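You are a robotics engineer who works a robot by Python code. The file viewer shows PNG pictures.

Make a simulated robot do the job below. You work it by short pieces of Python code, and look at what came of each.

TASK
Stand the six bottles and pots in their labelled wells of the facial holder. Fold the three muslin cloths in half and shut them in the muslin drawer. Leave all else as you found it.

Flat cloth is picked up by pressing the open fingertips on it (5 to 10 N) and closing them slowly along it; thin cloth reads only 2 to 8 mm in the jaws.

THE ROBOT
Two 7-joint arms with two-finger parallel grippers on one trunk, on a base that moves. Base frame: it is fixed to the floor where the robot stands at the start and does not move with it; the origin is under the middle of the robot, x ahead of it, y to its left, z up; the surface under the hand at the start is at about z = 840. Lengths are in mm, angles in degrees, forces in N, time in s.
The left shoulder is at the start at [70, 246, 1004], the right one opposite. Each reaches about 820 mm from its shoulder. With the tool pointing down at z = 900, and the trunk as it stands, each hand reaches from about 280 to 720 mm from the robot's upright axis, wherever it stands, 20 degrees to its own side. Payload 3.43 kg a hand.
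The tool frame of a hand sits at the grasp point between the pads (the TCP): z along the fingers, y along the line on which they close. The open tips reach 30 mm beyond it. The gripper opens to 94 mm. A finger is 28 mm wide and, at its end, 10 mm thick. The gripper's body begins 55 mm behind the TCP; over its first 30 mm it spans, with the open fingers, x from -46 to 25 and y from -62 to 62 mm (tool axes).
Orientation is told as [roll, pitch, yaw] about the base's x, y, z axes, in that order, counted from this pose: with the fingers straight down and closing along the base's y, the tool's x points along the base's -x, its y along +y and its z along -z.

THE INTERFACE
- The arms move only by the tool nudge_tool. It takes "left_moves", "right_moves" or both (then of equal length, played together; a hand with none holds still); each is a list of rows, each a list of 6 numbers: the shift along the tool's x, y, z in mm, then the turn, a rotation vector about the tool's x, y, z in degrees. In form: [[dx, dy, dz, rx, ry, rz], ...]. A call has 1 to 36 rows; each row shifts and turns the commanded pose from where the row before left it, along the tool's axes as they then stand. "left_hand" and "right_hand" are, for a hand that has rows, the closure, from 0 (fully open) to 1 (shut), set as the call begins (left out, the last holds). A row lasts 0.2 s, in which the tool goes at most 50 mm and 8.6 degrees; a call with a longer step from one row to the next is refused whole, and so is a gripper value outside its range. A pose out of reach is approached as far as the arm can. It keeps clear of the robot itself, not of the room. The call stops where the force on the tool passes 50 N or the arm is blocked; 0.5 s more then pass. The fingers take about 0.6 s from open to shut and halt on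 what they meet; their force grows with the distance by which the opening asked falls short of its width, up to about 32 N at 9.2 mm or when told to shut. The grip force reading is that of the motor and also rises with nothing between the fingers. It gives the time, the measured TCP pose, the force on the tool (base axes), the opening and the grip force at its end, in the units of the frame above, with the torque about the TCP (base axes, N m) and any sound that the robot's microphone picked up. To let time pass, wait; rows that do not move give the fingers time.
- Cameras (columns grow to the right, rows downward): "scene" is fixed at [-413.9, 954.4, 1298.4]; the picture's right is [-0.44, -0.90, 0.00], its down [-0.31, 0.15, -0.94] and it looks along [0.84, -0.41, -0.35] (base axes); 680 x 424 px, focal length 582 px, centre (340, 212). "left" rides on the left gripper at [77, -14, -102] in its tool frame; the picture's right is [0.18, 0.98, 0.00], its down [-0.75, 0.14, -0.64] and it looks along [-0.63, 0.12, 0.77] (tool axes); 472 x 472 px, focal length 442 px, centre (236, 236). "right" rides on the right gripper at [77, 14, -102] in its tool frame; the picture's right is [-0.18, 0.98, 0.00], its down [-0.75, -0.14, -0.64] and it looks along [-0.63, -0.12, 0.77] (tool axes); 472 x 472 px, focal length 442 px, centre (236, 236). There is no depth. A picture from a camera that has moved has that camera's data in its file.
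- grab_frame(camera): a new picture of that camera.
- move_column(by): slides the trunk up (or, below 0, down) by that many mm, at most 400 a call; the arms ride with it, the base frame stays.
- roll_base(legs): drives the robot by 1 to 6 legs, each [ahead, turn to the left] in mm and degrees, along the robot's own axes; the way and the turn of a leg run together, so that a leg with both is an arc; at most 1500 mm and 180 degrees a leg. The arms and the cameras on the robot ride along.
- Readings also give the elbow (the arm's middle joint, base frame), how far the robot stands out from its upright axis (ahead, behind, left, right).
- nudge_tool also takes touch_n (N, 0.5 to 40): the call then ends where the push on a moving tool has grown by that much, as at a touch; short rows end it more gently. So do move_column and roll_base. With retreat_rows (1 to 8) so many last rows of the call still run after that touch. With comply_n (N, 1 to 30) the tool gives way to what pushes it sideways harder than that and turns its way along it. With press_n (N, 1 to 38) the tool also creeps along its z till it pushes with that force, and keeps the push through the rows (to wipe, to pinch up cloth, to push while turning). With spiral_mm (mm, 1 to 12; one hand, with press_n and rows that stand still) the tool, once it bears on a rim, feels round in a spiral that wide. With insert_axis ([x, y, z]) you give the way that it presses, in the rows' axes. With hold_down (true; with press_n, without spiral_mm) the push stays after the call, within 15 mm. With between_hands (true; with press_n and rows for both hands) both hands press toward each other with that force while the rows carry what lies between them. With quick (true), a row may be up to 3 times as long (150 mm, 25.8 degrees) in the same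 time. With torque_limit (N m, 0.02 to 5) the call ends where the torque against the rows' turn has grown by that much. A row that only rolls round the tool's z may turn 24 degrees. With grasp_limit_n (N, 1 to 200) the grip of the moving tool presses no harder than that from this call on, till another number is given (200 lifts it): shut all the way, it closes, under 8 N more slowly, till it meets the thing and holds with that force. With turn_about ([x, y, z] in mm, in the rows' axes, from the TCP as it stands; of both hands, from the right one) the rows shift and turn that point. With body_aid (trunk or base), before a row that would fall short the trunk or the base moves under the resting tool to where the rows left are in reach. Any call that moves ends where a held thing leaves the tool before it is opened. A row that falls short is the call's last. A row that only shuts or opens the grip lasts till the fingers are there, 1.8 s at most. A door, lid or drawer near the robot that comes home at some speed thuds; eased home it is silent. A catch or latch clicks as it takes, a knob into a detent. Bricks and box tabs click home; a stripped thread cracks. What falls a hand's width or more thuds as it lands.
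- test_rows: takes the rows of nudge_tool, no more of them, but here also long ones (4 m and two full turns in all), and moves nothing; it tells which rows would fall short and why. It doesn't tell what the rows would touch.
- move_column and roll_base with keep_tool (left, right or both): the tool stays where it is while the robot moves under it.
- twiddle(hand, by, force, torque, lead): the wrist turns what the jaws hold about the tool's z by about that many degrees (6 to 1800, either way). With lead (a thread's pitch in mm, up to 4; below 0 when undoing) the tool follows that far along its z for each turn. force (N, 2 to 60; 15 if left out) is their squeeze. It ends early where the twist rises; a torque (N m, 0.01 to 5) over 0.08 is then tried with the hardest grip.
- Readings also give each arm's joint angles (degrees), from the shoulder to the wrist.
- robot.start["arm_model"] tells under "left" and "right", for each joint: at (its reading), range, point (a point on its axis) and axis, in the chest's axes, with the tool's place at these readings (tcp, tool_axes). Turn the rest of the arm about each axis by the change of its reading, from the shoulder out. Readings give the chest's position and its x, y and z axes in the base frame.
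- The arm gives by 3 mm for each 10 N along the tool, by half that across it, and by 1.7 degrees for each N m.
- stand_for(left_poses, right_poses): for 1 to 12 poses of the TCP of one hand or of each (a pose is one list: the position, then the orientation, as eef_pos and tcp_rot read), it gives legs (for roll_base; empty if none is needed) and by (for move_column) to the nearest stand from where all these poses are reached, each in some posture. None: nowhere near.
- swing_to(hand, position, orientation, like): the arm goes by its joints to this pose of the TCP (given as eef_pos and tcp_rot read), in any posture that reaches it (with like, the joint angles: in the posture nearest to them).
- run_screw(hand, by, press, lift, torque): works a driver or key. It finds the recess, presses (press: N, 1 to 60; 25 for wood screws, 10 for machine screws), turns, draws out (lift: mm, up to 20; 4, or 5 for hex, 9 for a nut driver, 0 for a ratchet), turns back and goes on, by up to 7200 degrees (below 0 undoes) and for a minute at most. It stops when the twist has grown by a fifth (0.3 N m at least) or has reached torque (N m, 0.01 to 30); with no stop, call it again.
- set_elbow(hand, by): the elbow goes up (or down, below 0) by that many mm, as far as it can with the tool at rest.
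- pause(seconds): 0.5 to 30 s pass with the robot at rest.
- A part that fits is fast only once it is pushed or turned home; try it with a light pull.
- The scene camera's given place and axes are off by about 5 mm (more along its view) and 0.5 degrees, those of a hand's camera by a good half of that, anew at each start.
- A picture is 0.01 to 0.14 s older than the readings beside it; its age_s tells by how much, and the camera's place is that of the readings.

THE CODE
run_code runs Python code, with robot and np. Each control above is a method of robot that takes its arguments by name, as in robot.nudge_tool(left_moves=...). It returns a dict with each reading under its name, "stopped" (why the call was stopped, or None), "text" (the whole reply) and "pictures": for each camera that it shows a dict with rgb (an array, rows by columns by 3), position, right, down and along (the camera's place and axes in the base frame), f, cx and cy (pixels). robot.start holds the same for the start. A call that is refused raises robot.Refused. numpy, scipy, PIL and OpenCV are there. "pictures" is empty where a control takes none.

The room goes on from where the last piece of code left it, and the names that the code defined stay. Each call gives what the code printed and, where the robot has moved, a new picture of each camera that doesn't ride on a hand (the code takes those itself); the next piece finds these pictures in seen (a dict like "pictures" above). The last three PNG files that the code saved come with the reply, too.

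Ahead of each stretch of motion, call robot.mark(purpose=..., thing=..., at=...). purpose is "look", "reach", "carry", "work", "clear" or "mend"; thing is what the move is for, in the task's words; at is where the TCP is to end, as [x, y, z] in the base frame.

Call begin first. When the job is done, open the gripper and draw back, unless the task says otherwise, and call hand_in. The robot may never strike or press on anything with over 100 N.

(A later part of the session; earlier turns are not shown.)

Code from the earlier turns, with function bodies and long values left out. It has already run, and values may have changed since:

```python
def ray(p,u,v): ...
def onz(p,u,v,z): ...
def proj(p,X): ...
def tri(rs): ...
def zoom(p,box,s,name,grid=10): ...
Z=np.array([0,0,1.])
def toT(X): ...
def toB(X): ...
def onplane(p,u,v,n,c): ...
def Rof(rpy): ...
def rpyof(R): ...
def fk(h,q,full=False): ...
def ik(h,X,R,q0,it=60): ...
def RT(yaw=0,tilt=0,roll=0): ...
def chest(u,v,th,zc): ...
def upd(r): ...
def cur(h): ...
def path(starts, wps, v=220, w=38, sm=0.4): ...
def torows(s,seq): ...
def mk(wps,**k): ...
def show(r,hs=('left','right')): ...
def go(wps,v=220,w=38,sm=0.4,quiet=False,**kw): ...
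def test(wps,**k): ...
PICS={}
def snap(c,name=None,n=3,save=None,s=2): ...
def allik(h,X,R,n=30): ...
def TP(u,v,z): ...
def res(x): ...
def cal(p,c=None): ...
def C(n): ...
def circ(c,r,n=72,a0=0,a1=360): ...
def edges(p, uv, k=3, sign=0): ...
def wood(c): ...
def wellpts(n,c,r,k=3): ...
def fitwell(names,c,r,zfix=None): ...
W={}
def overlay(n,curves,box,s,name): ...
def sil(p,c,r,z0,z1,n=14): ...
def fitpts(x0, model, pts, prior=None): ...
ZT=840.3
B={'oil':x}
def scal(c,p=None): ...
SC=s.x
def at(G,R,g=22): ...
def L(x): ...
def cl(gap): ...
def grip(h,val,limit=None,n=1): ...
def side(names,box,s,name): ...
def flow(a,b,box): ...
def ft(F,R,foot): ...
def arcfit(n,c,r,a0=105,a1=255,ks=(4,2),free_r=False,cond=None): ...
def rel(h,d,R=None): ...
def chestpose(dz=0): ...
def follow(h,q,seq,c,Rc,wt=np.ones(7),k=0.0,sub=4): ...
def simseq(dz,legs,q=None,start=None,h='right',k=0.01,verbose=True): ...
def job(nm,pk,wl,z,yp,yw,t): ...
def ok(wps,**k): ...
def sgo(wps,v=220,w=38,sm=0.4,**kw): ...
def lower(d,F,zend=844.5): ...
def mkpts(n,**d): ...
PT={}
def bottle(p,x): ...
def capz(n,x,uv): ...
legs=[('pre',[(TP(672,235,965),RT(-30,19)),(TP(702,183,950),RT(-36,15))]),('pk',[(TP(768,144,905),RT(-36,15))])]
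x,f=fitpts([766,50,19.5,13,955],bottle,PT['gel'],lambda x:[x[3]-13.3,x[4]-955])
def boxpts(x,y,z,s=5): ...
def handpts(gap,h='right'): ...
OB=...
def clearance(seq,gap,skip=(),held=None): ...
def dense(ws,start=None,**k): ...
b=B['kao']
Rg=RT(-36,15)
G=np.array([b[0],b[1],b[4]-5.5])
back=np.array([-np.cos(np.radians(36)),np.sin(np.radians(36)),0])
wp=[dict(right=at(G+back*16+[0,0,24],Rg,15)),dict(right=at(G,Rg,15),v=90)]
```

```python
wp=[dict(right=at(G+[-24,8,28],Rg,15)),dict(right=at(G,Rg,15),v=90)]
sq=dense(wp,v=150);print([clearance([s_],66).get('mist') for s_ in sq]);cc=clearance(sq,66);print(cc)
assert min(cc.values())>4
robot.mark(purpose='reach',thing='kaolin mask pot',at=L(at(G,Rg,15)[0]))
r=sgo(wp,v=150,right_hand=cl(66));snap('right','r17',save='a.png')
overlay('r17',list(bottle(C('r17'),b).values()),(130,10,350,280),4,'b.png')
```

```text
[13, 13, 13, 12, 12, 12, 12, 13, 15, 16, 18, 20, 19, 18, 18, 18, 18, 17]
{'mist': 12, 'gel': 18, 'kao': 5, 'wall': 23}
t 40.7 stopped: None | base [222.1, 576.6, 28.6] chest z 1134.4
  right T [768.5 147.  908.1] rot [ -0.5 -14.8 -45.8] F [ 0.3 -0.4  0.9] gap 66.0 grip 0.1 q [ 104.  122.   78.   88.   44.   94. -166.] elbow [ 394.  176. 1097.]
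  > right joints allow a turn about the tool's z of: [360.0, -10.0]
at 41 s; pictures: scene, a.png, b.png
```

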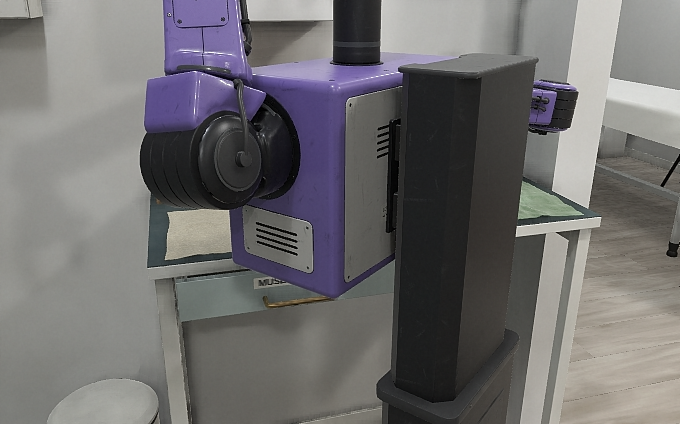

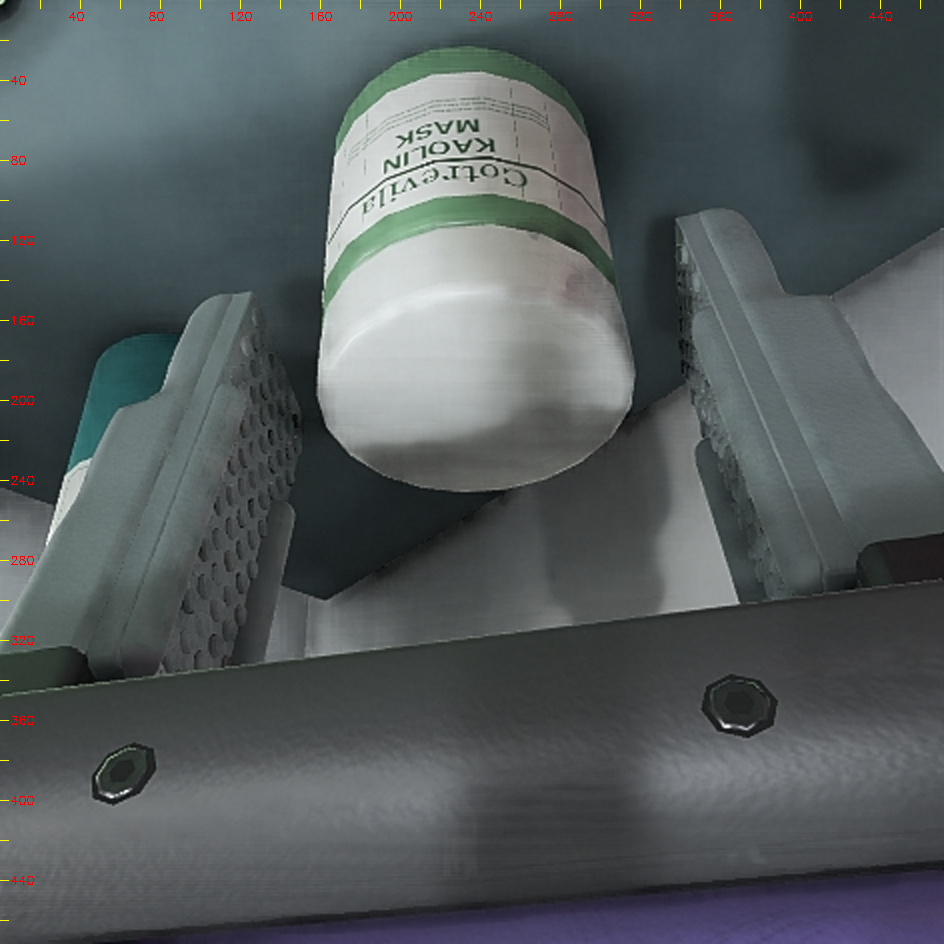

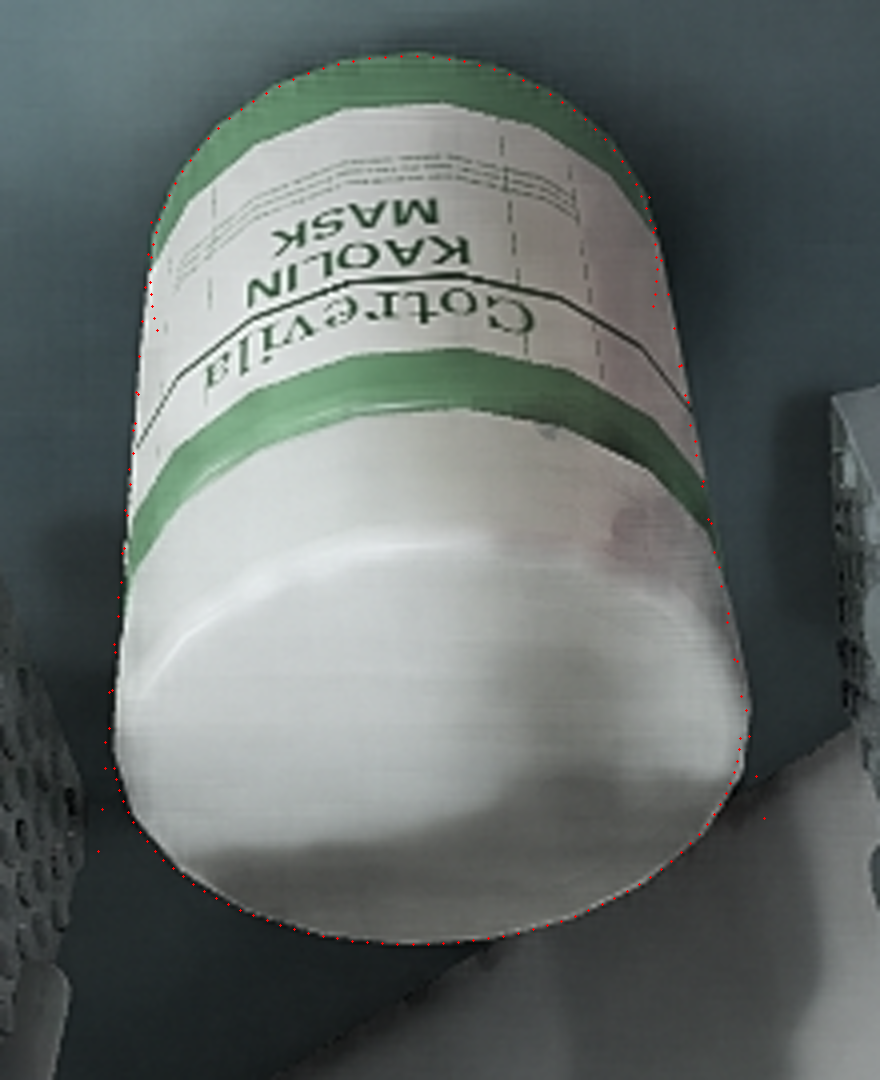

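```python
r=grip('right',1.0,18);snap('right','r18')
tp,tR=cur('right');foot=tR.T@(toB([b[0],b[1],ZT])-tp);print(foot);foot[1]=0.0;axis=tR.T@Z
print(flow('r17','r18',(190,40,275,100)))
w=np.array([797.5,670.6,870.3,25.1]);W['kao']=w;Rw=RT(-8,15)
wp=[dict(right=ft([b[0]-3,b[1],858],Rg,foot),v=90),dict(right=ft([690,170,878],Rg,foot)),dict(right=ft([668,270,884],RT(-32,15),foot)),dict(right=ft([680,560,884],RT(-12,15),foot)),dict(right=ft([725,660,884],Rw,foot)),dict(right=ft([w[0],w[1],882],Rw,foot),v=130),dict(right=ft([w[0],w[1],875.5],Rw,foot),v=40)]
sq=dense(wp,v=210);cc=clearance(sq,48,skip=['kao'],held=(foot,axis,24,59));print(cc);simseq(0,[('c',[x_['right'] for x_ in wp])])
assert min(cc.values())>4
robot.mark(purpose='carry',thing='kaolin mask pot',at=L(ft([w[0],w[1],847],Rw,foot)[0]))
r=sgo(wp,v=210);snap('right','r19')
print(flow('r18','r19',(190,40,275,100)))
tp,tR=cur('right');F=toT(tp+tR@foot);print(F)
wf=arcfit('r19',[w[0],w[1],870.3],25.2,95,245,ks=(4,2),free_r=True);ff=arcfit('r19',[F[0],F[1],F[2]+.7],24,95,245,ks=(3,2),free_r=True);print(wf,ff)
overlay('r19',[circ(w[:3],w[3]),circ(F+[0,0,.7],24)],(140,0,340,240),5,'a.png')
```

```text
t 41.9 stopped: None | base [222.1, 576.6, 28.6] chest z 1134.4
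  right T [768.2 147.  908.3] rot [ -0.5 -14.8 -45.8] F [-0.2 -0.7  0.9] gap 47.0 grip 15.8 q [ 104.  122.   78.   88.   44.   94. -166.] elbow [ 394.  176. 1097.]
  > right joints allow a turn about the tool's z of: [360.0, -10.0]
[14.14591235  0.43681332 66.59463729]
(-0.88, -1.38, 0.95)
{'oil': 14, 'peel': 22, 'mist': 18, 'gel': 19, 'holder': 5, 'wall': 20, 'cab': 44}
  c        [  91   61   87   93   43  103 -133] min margin j7 7 elbow z 1111..1137 end [ 606.  373. 1137.] err 0.0 dq 10
t 46.5 stopped: None | base [222.1, 576.6, 28.6] chest z 1133.5
  right T [794.2 671.1 944.4] rot [  0.1 -15.2 -18.1] F [ 0.2  0.1 -0.9] gap 47.0 grip 15.6 q [ 100.   61.   77.   93.   49.   98. -130.] elbow [ 606.  374. 1155.]
  > right joints allow a turn about the tool's z of: [330.0, -40.0]
(0.0, 0.0, 0.69)
[797.98904696 670.71178568 876.42626931]
(array([797.31, 671.09,  25.02]), 39, 0.08) (array([797.11, 670.8 ,  24.13]), 40, 0.07)
at 46 s; pictures: scene, a.png
```

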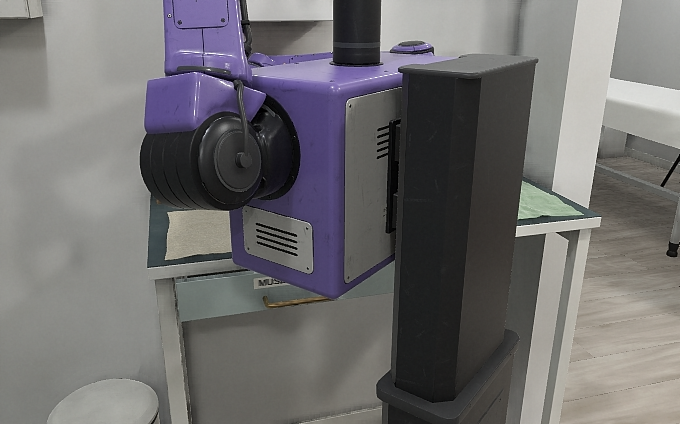

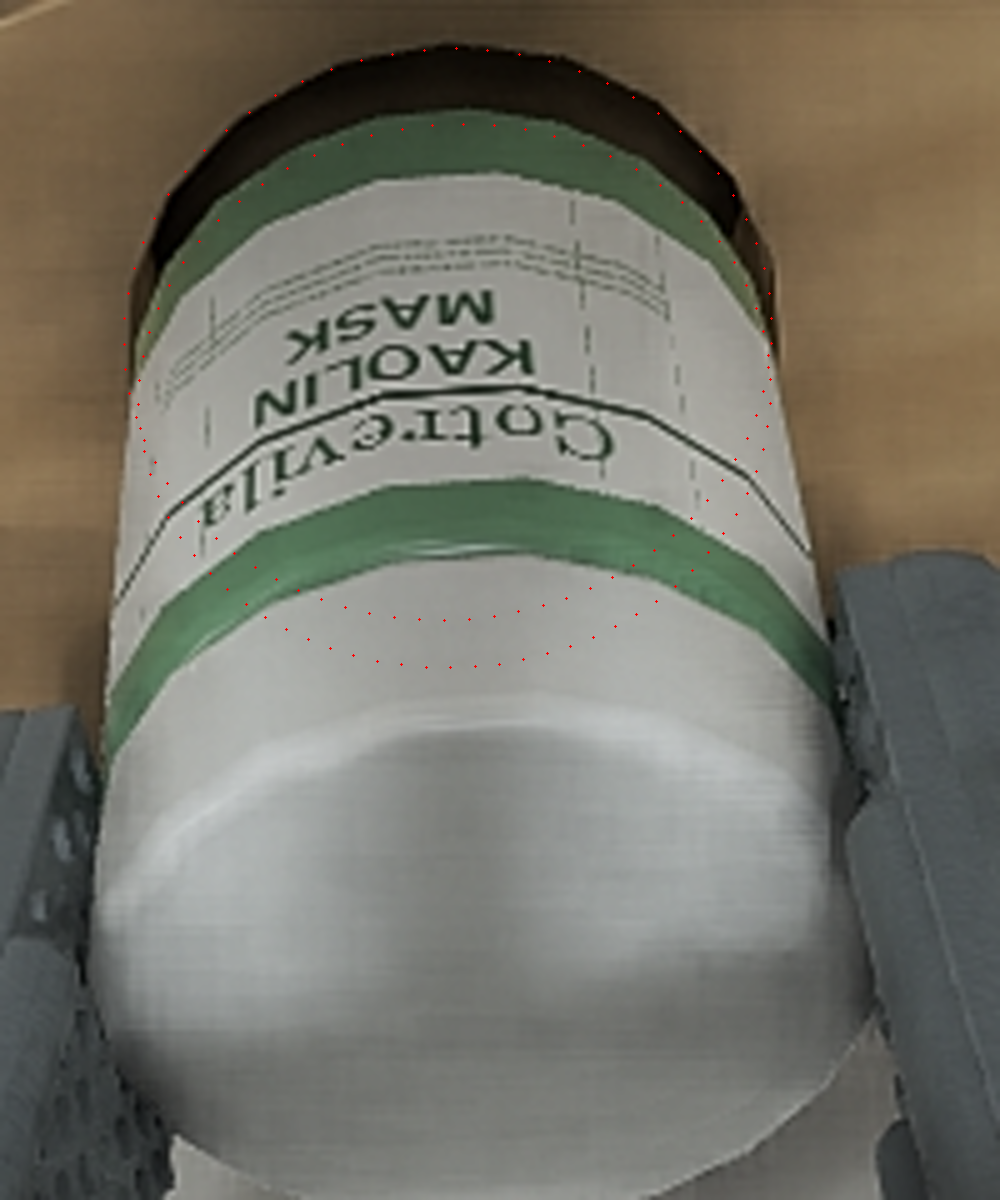

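```python
def lower(d,F,zend=844.5):
    r=go([dict(right=rel('right',[d[0],d[1],-1.5]),v=15),dict(right=rel('right',[d[0],d[1],zend-F[2]]),v=25)],sm=0.2,touch_n=6)
    tp,tR=cur('right');F2=toT(tp+tR@foot);print('foot',F2.round(1));return F2
F2=lower([0.3,0.3],F);snap('right','r20',save='a.png')
```

```text
t 48.9 stopped: stopped in row 8 (right hand): the force on the tool changed by as much as was asked; the commanded pose now lies on the row's line, as far along as the tool got | base [222.1, 576.6, 28.6] chest z 1131.6
  right T [795.3 671.6 916.1] rot [  0.  -15.2 -18.1] F [ 0.2 -0.5  1.2] gap 47.0 grip 15.5 q [  96.   60.   77.   93.   49.   95. -128.] elbow [ 606.  376. 1143.]
  > right joints allow a turn about the tool's z of: [330.0, -50.0]
  > stopped in row 8 (right hand): the force on the tool changed by as much as was asked; the commanded pose now lies on the row's line, as far along as the tool got
foot [799.1 671.1 848.1]
at 49 s; pictures: scene, a.png
```

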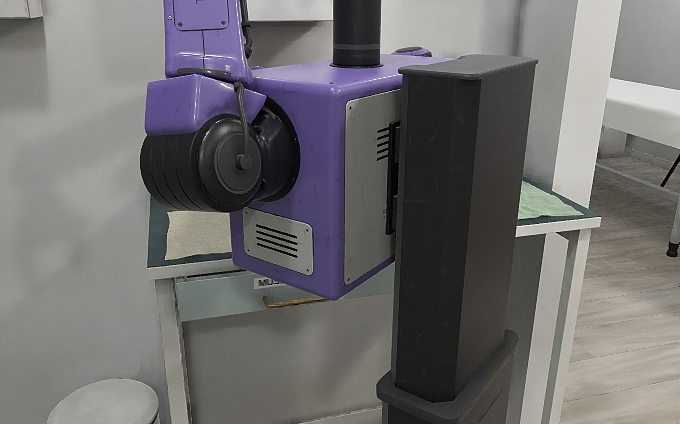

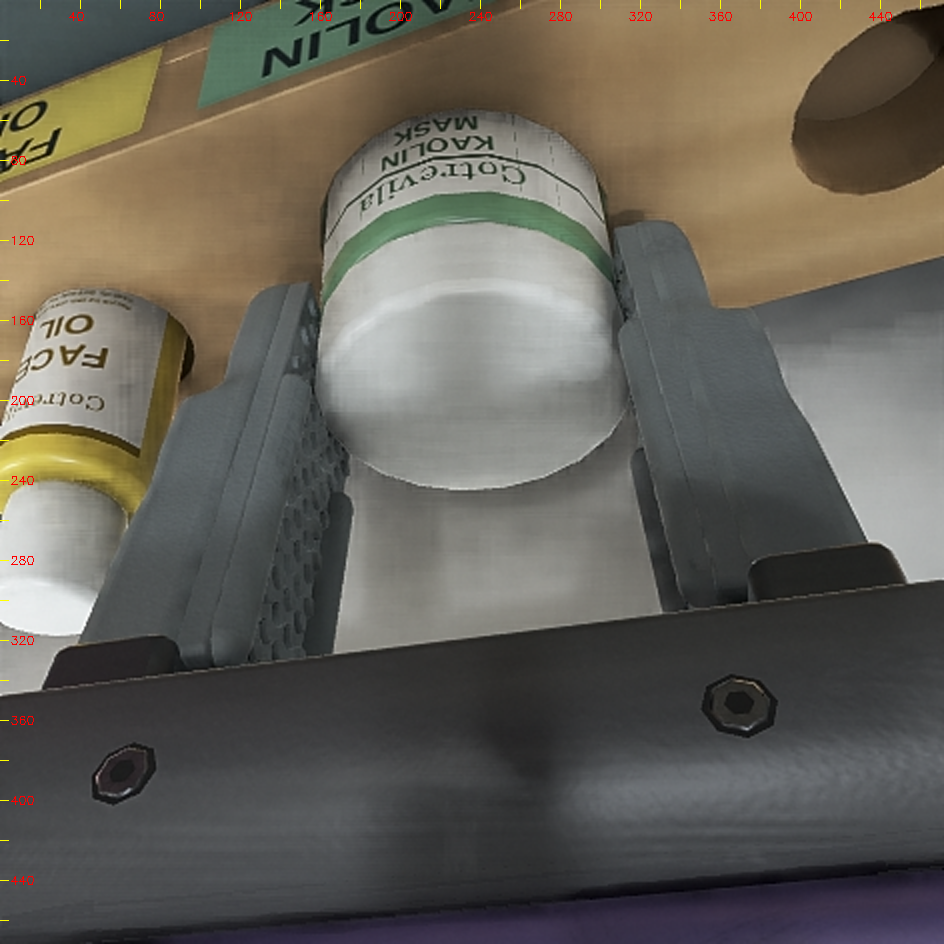

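```python
print(fitwell(['r20'],[797,742.4,870.3],16,870.3))
s1=scal(SC,PICS['s1']);wc=TP(96.7,559.1,961.2+190)
print([proj(s1,wc+[0,0,dz]).round(0) for dz in(-220,0,50,60,70)])
zoom(PICS['s1'],(370,40,620,300),4,'a.png')
```

```text
(array([796.8, 742.9, 870.3,  16. ]), {'r20': 45}, 0.02)
[array([420., 275.]), array([430., 117.]), array([432.,  77.]), array([433.,  69.]), array([433.,  60.])]
at 49 s; pictures: a.png
```

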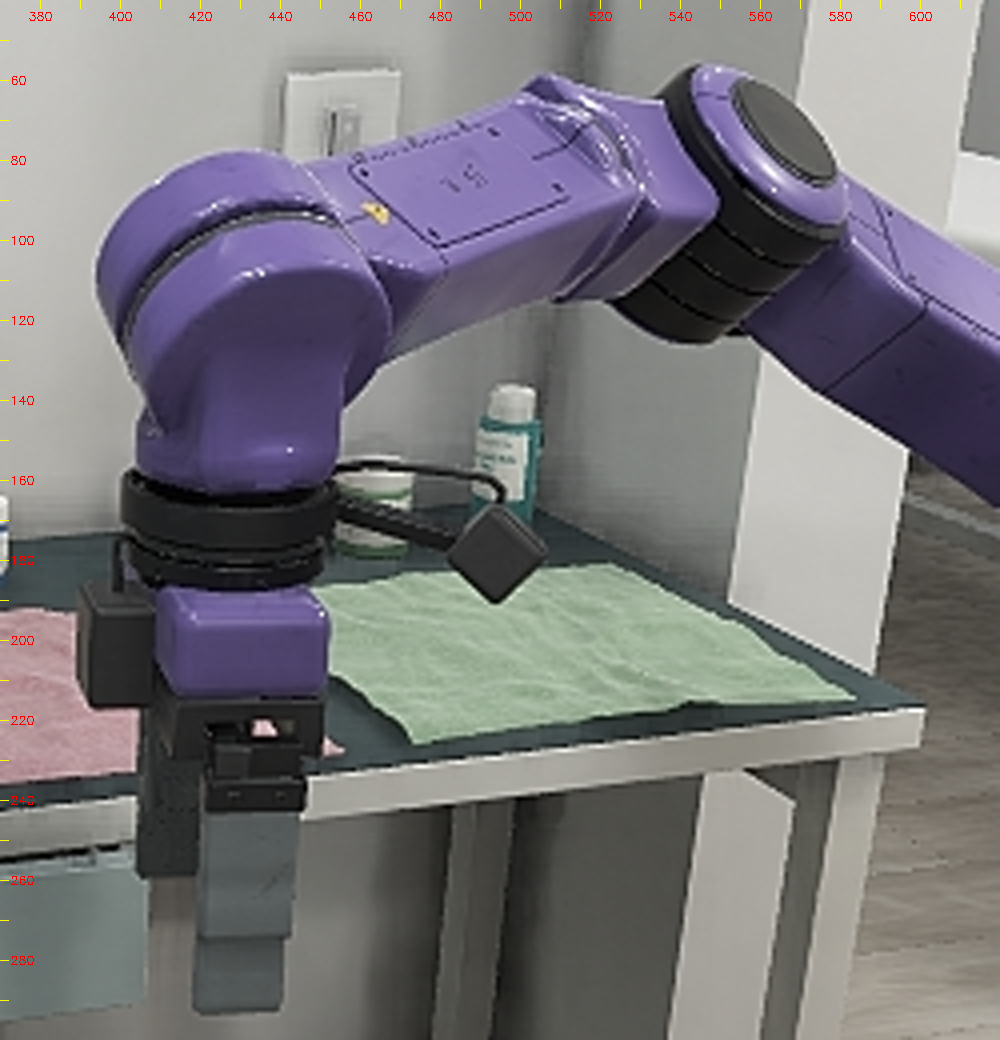

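```python
OB['kao']=(797.5,670.8,24.2,907.5);W['peel']=np.array([796.8,742.7,870.3,16.0])
p0,R0_=cur('right');T0=toT(p0)
b=B['peel'];Rg=RT(-28,15);G=np.array([b[0],b[1],915.5])
wp=[dict(right=(TP(T0[0]-22,T0[1],T0[2]+32),R0_),v=140),dict(right=(TP(722,640,960),R0_)),dict(right=at(G+[-16,28,32],Rg)),dict(right=at(G+[-5,2,16],Rg),v=130),dict(right=at(G,Rg),v=80)]
sq=dense(wp,v=220);cc=clearance(sq,58);print(cc,clearance(sq[10:-12],58));simseq(0,[('c',[x_['right'] for x_ in wp])]);print(ok(wp))
```

```text
{'oil': 8, 'balm': 45, 'peel': 8, 'mist': 20, 'kao': 2, 'holder': 15, 'wall': 20, 'cab': 39} {'oil': 31, 'balm': 45, 'peel': 19, 'kao': 26, 'cab': 39}
  c        [ 106  121   79  116   37  107 -153] min margin j7 18 elbow z 1092..1160 end [ 397.  177. 1092.] err 0.0 dq 8
True
at 49 s; pictures: scene
```

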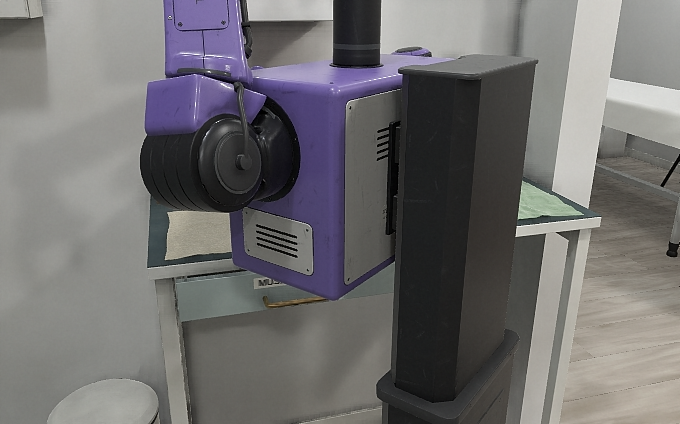

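```python
wp[0]=dict(right=(TP(T0[0]-18,T0[1]+2.5,T0[2]+34),R0_),v=130);wp[1]=dict(right=(TP(722,650,962),R0_))
print(clearance(dense(wp,v=220),60))
robot.mark(purpose='clear',thing='kaolin mask pot',at=L(p0))
r=grip('right',cl(60))
robot.mark(purpose='reach',thing='enzyme peel bottle',at=L(at(G,Rg)[0]))
r=sgo(wp,v=220);snap('right','r21',save='a.png')
overlay('r21',list(bottle(C('r21'),b).values()),(160,0,320,240),5,'b.png')
```

```text
{'oil': 8, 'peel': 9, 'mist': 19, 'kao': 5, 'holder': 15, 'wall': 19, 'cab': 38}
t 49.5 stopped: None | base [222.1, 576.6, 28.6] chest z 1131.7
  right T [795.3 671.6 916. ] rot [  0.  -15.3 -18.1] F [ 0.1 -0.1  0.8] gap 60.0 grip 0.2 q [  96.   60.   77.   93.   49.   95. -128.] elbow [ 606.  376. 1143.]
  > right joints allow a turn about the tool's z of: [330.0, -50.0]
t 52.9 stopped: None | base [222.1, 576.6, 28.6] chest z 1132.0
  right T [734.1 312.3 936.2] rot [ -0.1 -14.9 -37.9] F [-0.2 -0.   0.4] gap 60.0 grip 0.0 q [ 106.  122.   78.  116.   36.  107. -154.] elbow [ 396.  177. 1091.]
  > right joints allow a turn about the tool's z of: [360.0, -20.0]
at 53 s; pictures: scene, a.png, b.png
```

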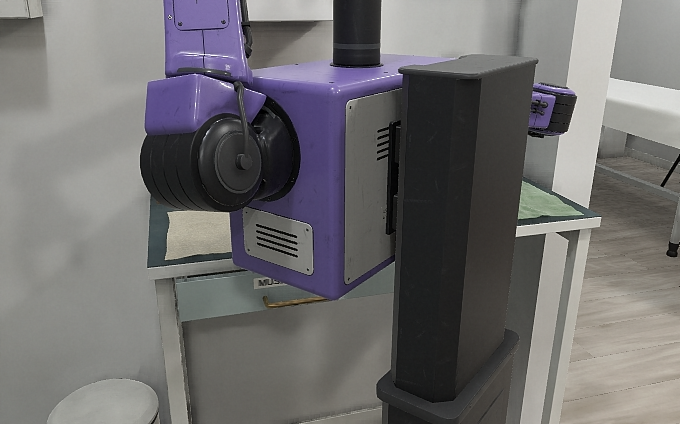

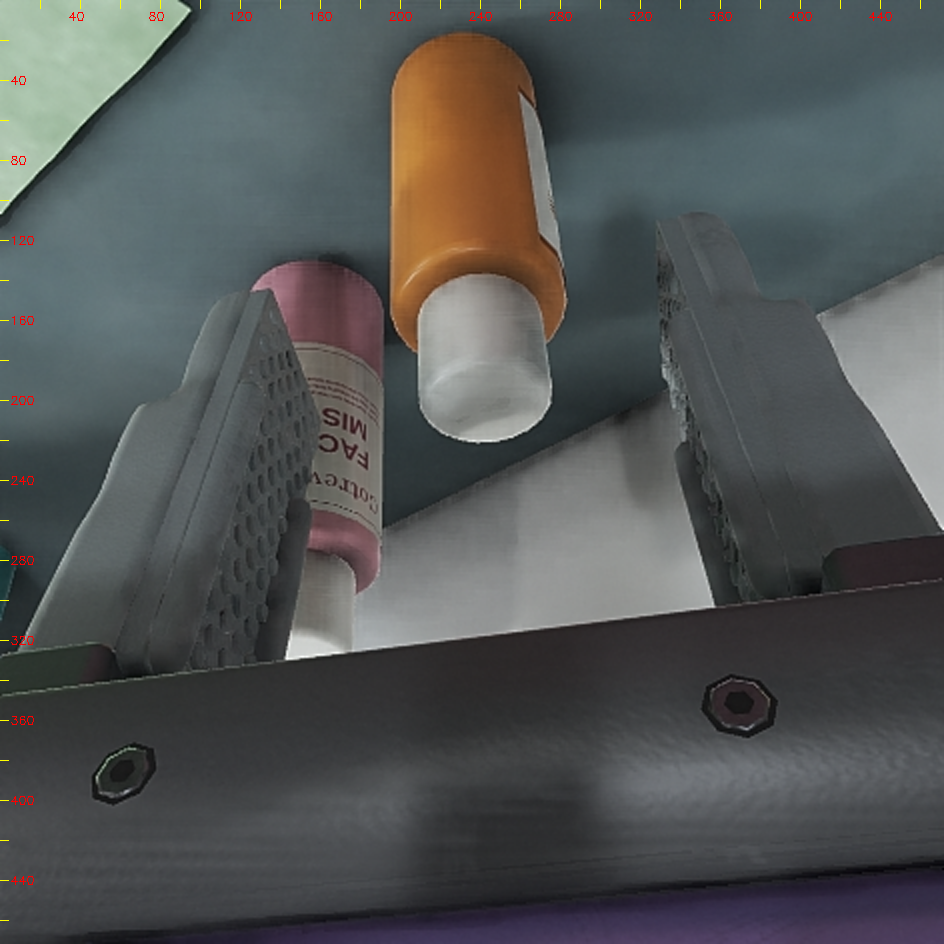

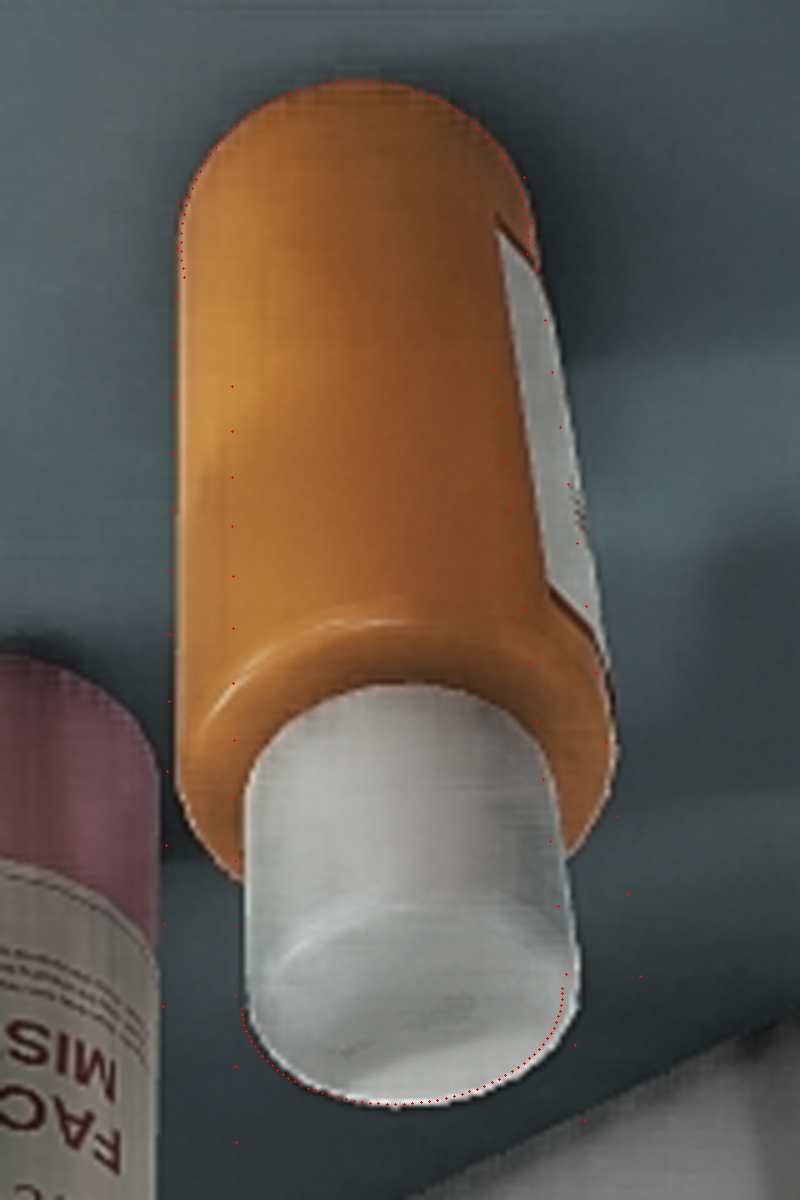

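```python
r=grip('right',1.0,16);snap('right','r22')
tp,tR=cur('right');foot=tR.T@(toB([b[0],b[1],ZT])-tp);print(foot);foot[1]=0.2;axis=tR.T@Z
w=W['peel'];Rw=RT(-4,15)
wp=[dict(right=ft([b[0]-3,b[1]+3,860],Rg,foot),v=100),dict(right=ft([722,400,878],RT(-22,15),foot)),dict(right=ft([722,680,882],RT(-6,15),foot)),dict(right=ft([752,738,882],Rw,foot),v=170),dict(right=ft([w[0],w[1],880],Rw,foot),v=120),dict(right=ft([w[0],w[1],875],Rw,foot),v=40)]
sq=dense(wp,v=210);cc=clearance(sq,21,skip=['peel'],held=(foot,axis,15,66));print(cc);simseq(0,[('c',[x_['right'] for x_ in wp])])
assert min(cc.values())>3
robot.mark(purpose='carry',thing='enzyme peel bottle',at=L(ft([w[0],w[1],848],Rw,foot)[0]))
r=sgo(wp,v=210);snap('right','r23')
print(flow('r21','r22',(205,100,270,150)),flow('r22','r23',(205,100,258,150)))
tp,tR=cur('right');F=toT(tp+tR@foot);print(F)
wf=arcfit('r23',[w[0],w[1],870.3],16,100,255,ks=(3,2),free_r=True);ff=arcfit('r23',[F[0],F[1],F[2]+.7],14.8,100,255,ks=(3,2),free_r=True);print(wf,ff)
overlay('r23',[circ(w[:3],w[3]),circ(F+[0,0,.7],14.8)],(170,0,300,160),7,'a.png')
```

```text
t 55.2 stopped: None | base [222.1, 576.6, 28.6] chest z 1132.0
  right T [733.9 311.9 936.3] rot [ -0.1 -14.8 -37.9] F [0.3 0.2 0.1] gap 19.7 grip 15.9 q [ 106.  122.   78.  116.   36.  107. -154.] elbow [ 396.  177. 1091.]
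  > right joints allow a turn about the tool's z of: [360.0, -20.0]
[18.44901509  0.9090979  94.41836372]
{'balm': 39, 'mist': 27, 'kao': 31, 'holder': 5, 'wall': 27, 'cab': 17}
  c        [  98   48   82   84   48  103 -134] min margin j4 19 elbow z 1105..1158 end [ 617.  435. 1158.] err 0.0 dq 10
t 59.1 stopped: None | base [222.1, 576.6, 28.6] chest z 1134.0
  right T [792.1 743.  972.1] rot [  0.  -15.  -14.4] F [ 0.1  0.1 -0.1] gap 19.7 grip 15.5 q [  99.   48.   80.   83.   50.  102. -134.] elbow [ 616.  436. 1164.]
  > right joints allow a turn about the tool's z of: [340.0, -40.0]
(-2.25, 0.5, 0.84) (0.75, -0.12, 0.75)
[798.69452355 742.66956495 876.12390754]
(array([797.13, 742.76,  16.39]), 31, 0.09) (array([799.32, 743.01,  15.13]), 40, 0.01)
at 59 s; pictures: scene, a.png
```

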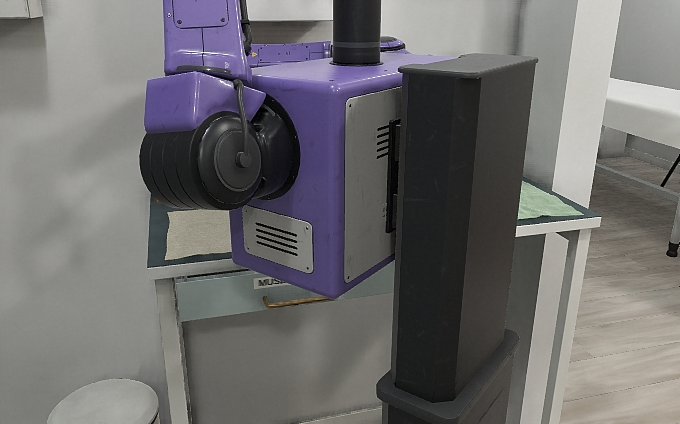

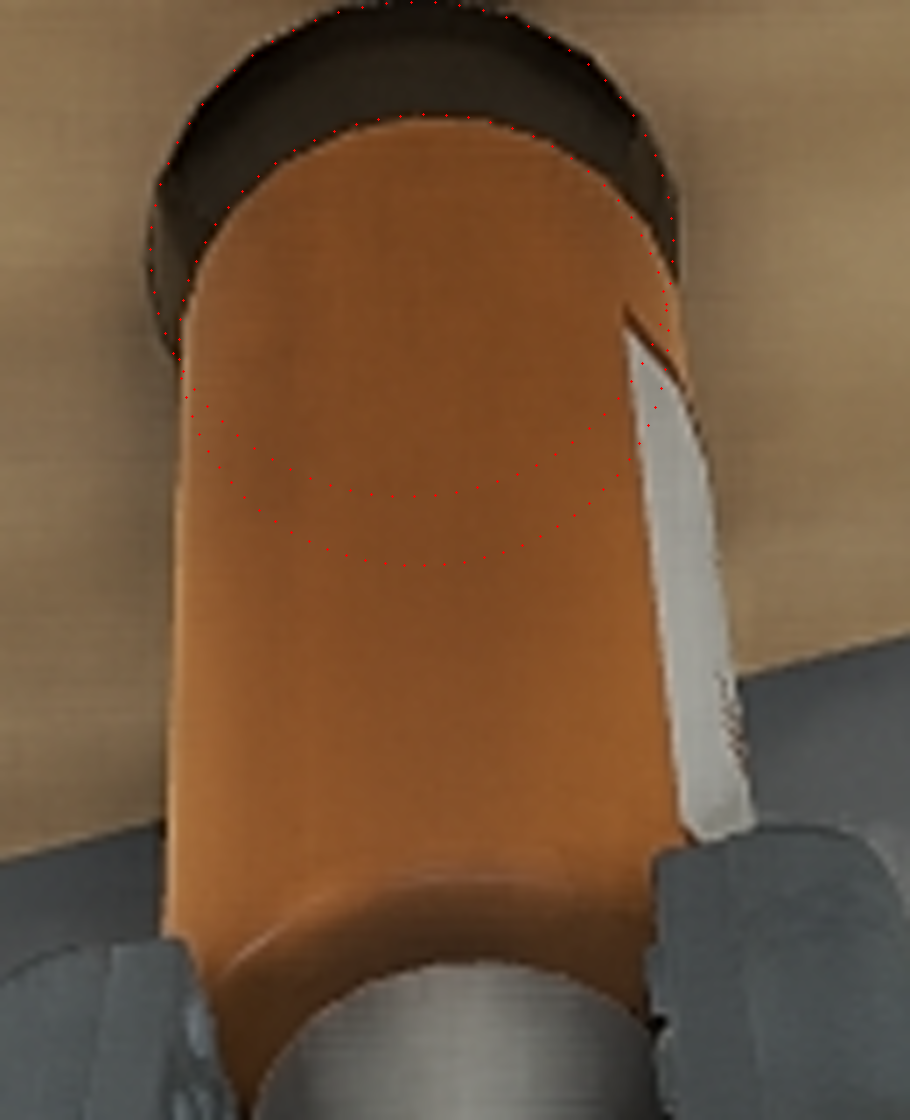

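```python
F2=lower([-2.0,-0.2],F,845.5);snap('right','r24',save='a.png')
```

```text
t 61.1 stopped: None | base [222.1, 576.6, 28.6] chest z 1134.1
  right T [789.8 743.3 943.9] rot [  0.  -15.2 -14.4] F [ 0.7 -0.3  5.5] gap 19.7 grip 15.7 q [  96.   48.   80.   84.   50.   99. -131.] elbow [ 617.  436. 1153.]
  > right joints allow a turn about the tool's z of: [340.0, -40.0]
foot [796.7 742.9 847.9]
at 61 s; pictures: scene, a.png
```

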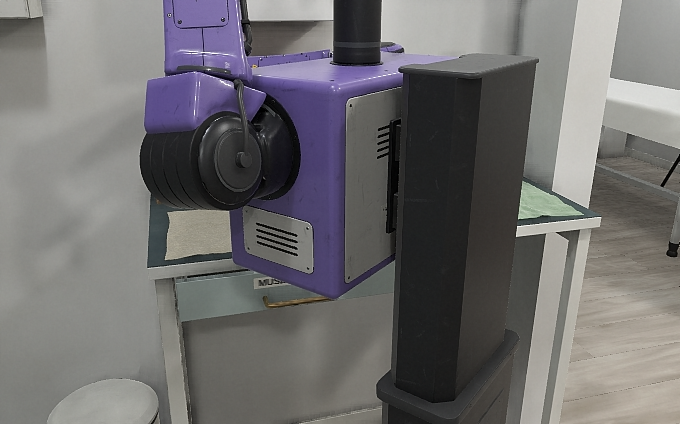

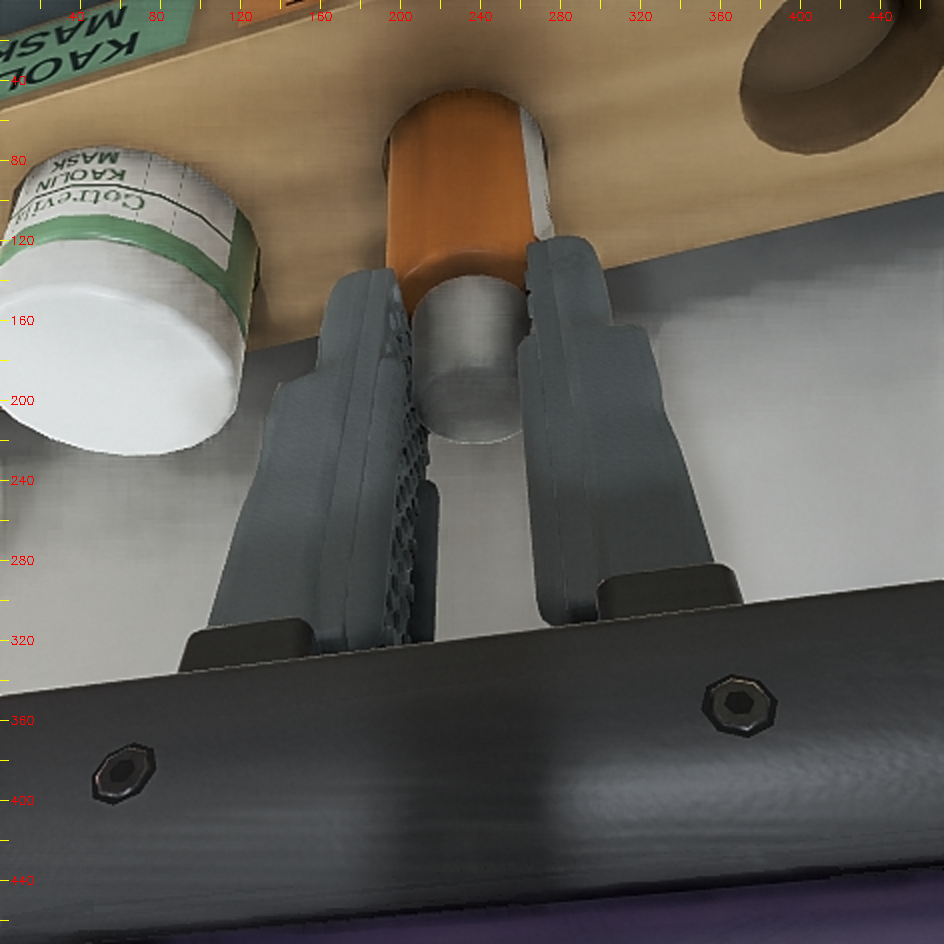

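```python
print(fitwell(['r24'],[796,814,870.3],18.4,870.3))
OB['peel']=(796.8,742.8,15,932.5)
robot.mark(purpose='clear',thing='enzyme peel bottle',at=L(cur('right')[0]))
r=grip('right',cl(56))
p0,R0_=cur('right');T0=toT(p0)
b=B['mist'];Rg=RT(-33,15);G=np.array([b[0],b[1],913.4]);back=np.array([-np.cos(np.radians(33)),np.sin(np.radians(33)),0])
wp=[dict(right=(TP(T0[0]-35,T0[1]+2,T0[2]+20),R0_),v=130),dict(right=(TP(722,715,962),R0_)),dict(right=(TP(705,400,955),RT(-24,15))),dict(right=at(G+back*62+[0,0,16],Rg,12)),dict(right=at(G+back*25+[0,0,6],Rg,12),v=120),dict(right=at(G,Rg,12),v=80)]
sq=dense(wp,v=220);cc=clearance(sq,56);print(cc);simseq(0,[('c',[x_['right'] for x_ in wp])])
assert min(cc.values())>5
robot.mark(purpose='reach',thing='face mist bottle',at=L(at(G,Rg,12)[0]))
r=sgo(wp,v=220);snap('right','r25',save='a.png')
overlay('r25',list(bottle(C('r25'),b).values()),(150,0,330,320),4,'b.png')
```

```text
(array([796.2, 814.6, 870.3,  18.5]), {'r24': 43}, 0.06)
t 62.2 stopped: None | base [222.1, 576.6, 28.6] chest z 1134.0
  right T [790.9 743.3 943.6] rot [ -0.1 -14.9 -14.4] F [-0.1  0.2  0.3] gap 55.7 grip 0.1 q [  96.   48.   80.   83.   50.   99. -131.] elbow [ 617.  437. 1153.]
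  > right joints allow a turn about the tool's z of: [340.0, -40.0]
{'oil': 40, 'peel': 11, 'mist': 10, 'kao': 12, 'holder': 42, 'wall': 28, 'cab': 35}
  c        [ 104  121   79  104   40  101 -156] min margin j7 16 elbow z 1092..1171 end [ 397.  176. 1098.] err 0.0 dq 9
t 66.4 stopped: None | base [222.1, 576.6, 28.6] chest z 1134.1
  right T [760.2 242.7 920.4] rot [  0.4 -14.9 -43.1] F [-0.5  0.   0.3] gap 55.7 grip 0.0 q [ 104.  121.   78.  103.   41.   99. -156.] elbow [ 395.  176. 1098.]
  > right joints allow a turn about the tool's z of: [360.0, -20.0]
at 66 s; pictures: scene, a.png, b.png
```

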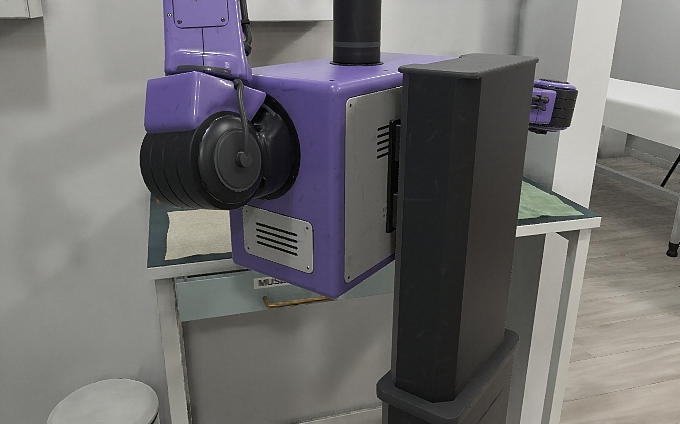

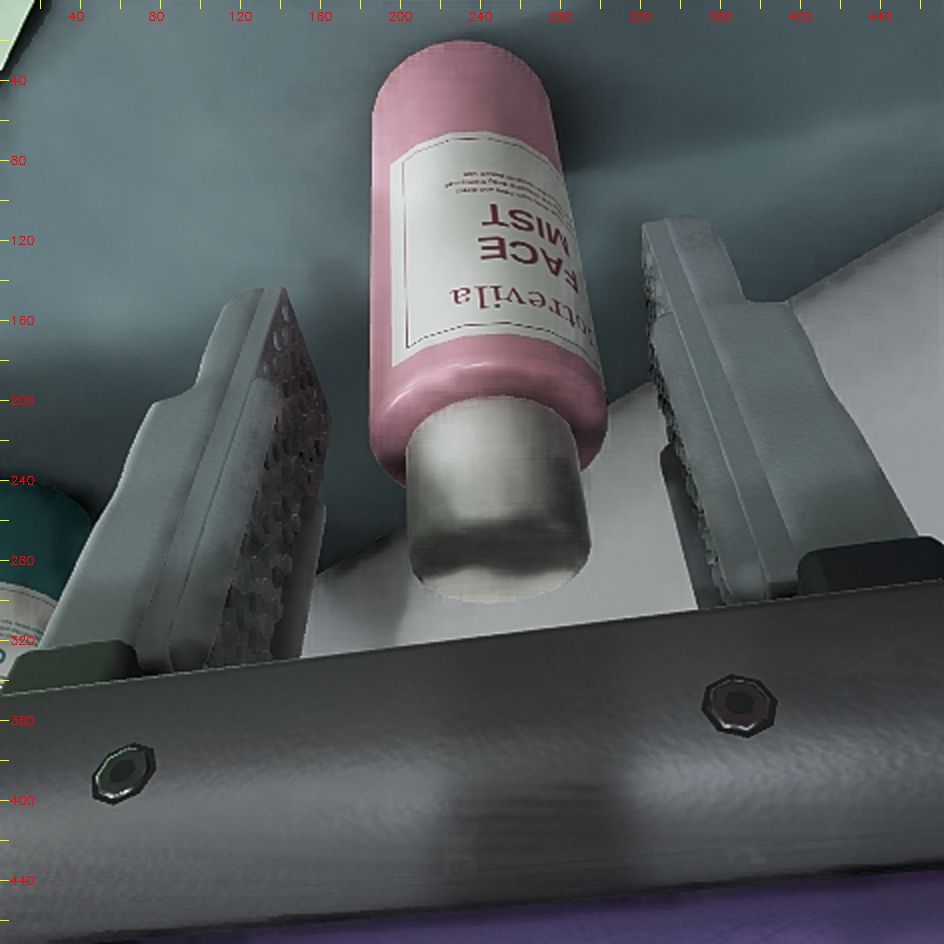

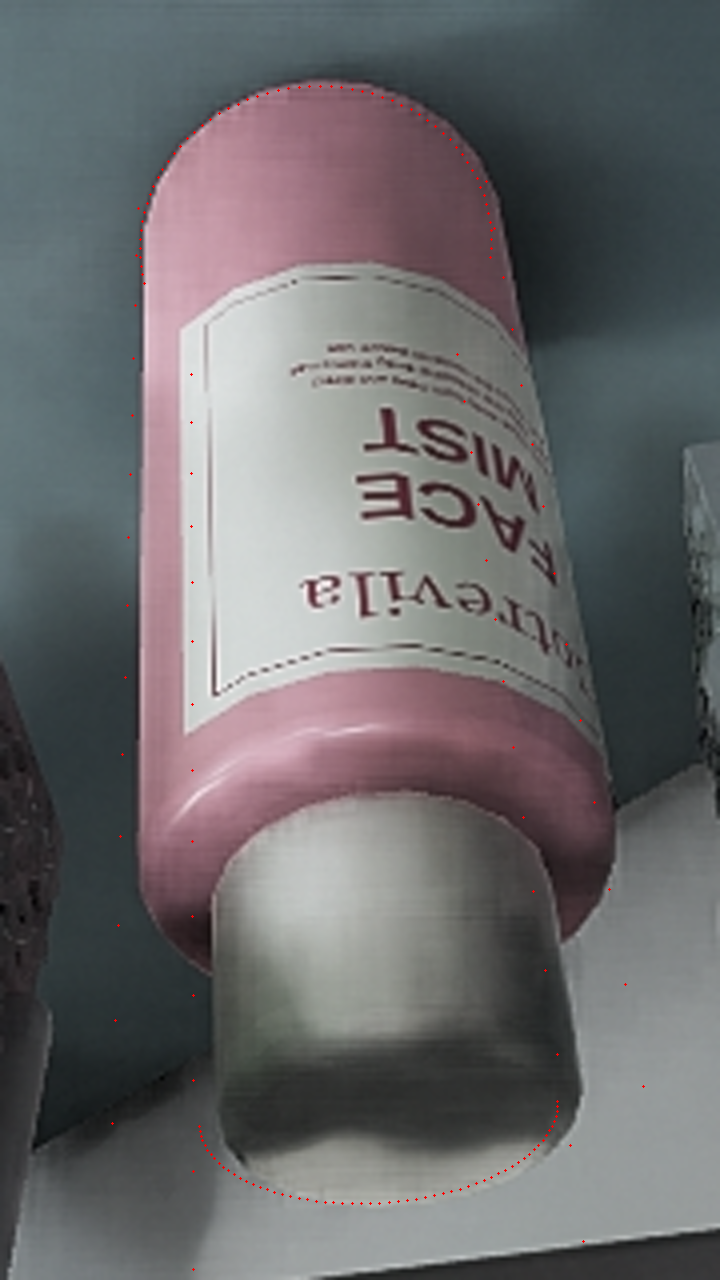

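```python
r=grip('right',1.0,18);snap('right','r26')
tp,tR=cur('right');foot=tR.T@(toB([b[0]-0.3,b[1],ZT])-tp);print(foot);foot[1]=0.2;axis=tR.T@Z
print(flow('r25','r26',(200,90,285,170)),flow('r25','r26',(195,15,270,50)))
w=W['mist']=np.array([796.1,814.6,870.3,18.6]);Rw=RT(0,15)
wp=[dict(right=ft([b[0]-3,b[1]+3,860],Rg,foot),v=100),dict(right=ft([722,340,880],RT(-26,15),foot)),dict(right=ft([718,750,884],RT(-4,15),foot)),dict(right=ft([748,812,884],Rw,foot),v=170),dict(right=ft([w[0]-1,w[1],882],Rw,foot),v=120),dict(right=ft([w[0]-1,w[1],875.5],Rw,foot),v=40)]
sq=dense(wp,v=210);cc=clearance(sq,35,skip=['mist'],held=(foot,axis,17.6,80));print(cc);simseq(0,[('c',[x_['right'] for x_ in wp])])
assert min(cc.values())>3
robot.mark(purpose='carry',thing='face mist bottle',at=L(ft([w[0],w[1],848],Rw,foot)[0]))
r=sgo(wp,v=210);snap('right','r27')
print(flow('r26','r27',(200,90,275,170)))
tp,tR=cur('right');F=toT(tp+tR@foot);print(F)
wf=arcfit('r27',[w[0],w[1],870.3],18.6,100,255,ks=(3,2),free_r=True);ff=arcfit('r27',[F[0],F[1],F[2]+.7],17.4,100,255,ks=(4,2),free_r=True);print(wf,ff)
overlay('r27',[circ(w[:3],w[3]),circ(F+[0,0,.7],17.4)],(160,0,310,160),7,'a.png')
```

```text
t 68.0 stopped: None | base [222.1, 576.6, 28.6] chest z 1134.2
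  right T [760.1 243.  920.7] rot [  0.4 -14.9 -43.1] F [-0.5  0.6  0.6] gap 33.4 grip 18.4 q [ 104.  121.   78.  103.   41.   99. -156.] elbow [ 395.  176. 1099.]
  > right joints allow a turn about the tool's z of: [360.0, -20.0]
[18.33190365 -0.26823968 78.3197171 ]
(-5.5, 0.62, 0.93) (-2.5, 1.0, 0.99)
{'oil': 40, 'balm': 39, 'peel': 20, 'kao': 37, 'holder': 5, 'wall': 29, 'cab': 31}
  c        [  94   35   84   69   50  100 -137] min margin j7 18 elbow z 1112..1153 end [ 614.  505. 1151.] err 0.0 dq 11
t 72.8 stopped: None | base [222.1, 576.6, 28.6] chest z 1134.5
  right T [792.6 814.4 954.3] rot [ -0.1 -15.1 -10.2] F [-0.2  0.2 -0.5] gap 33.1 grip 18.0 q [  96.   34.   81.   69.   52.   98. -136.] elbow [ 614.  505. 1156.]
  > right joints allow a turn about the tool's z of: [340.0, -40.0]
(-0.12, 0.0, 0.48)
[795.28481809 814.41729837 873.90869128]
(array([795.88, 815.23,  18.23]), 36, 0.07) (array([794.6 , 814.15,  17.03]), 40, 0.01)
at 73 s; pictures: scene, a.png
```

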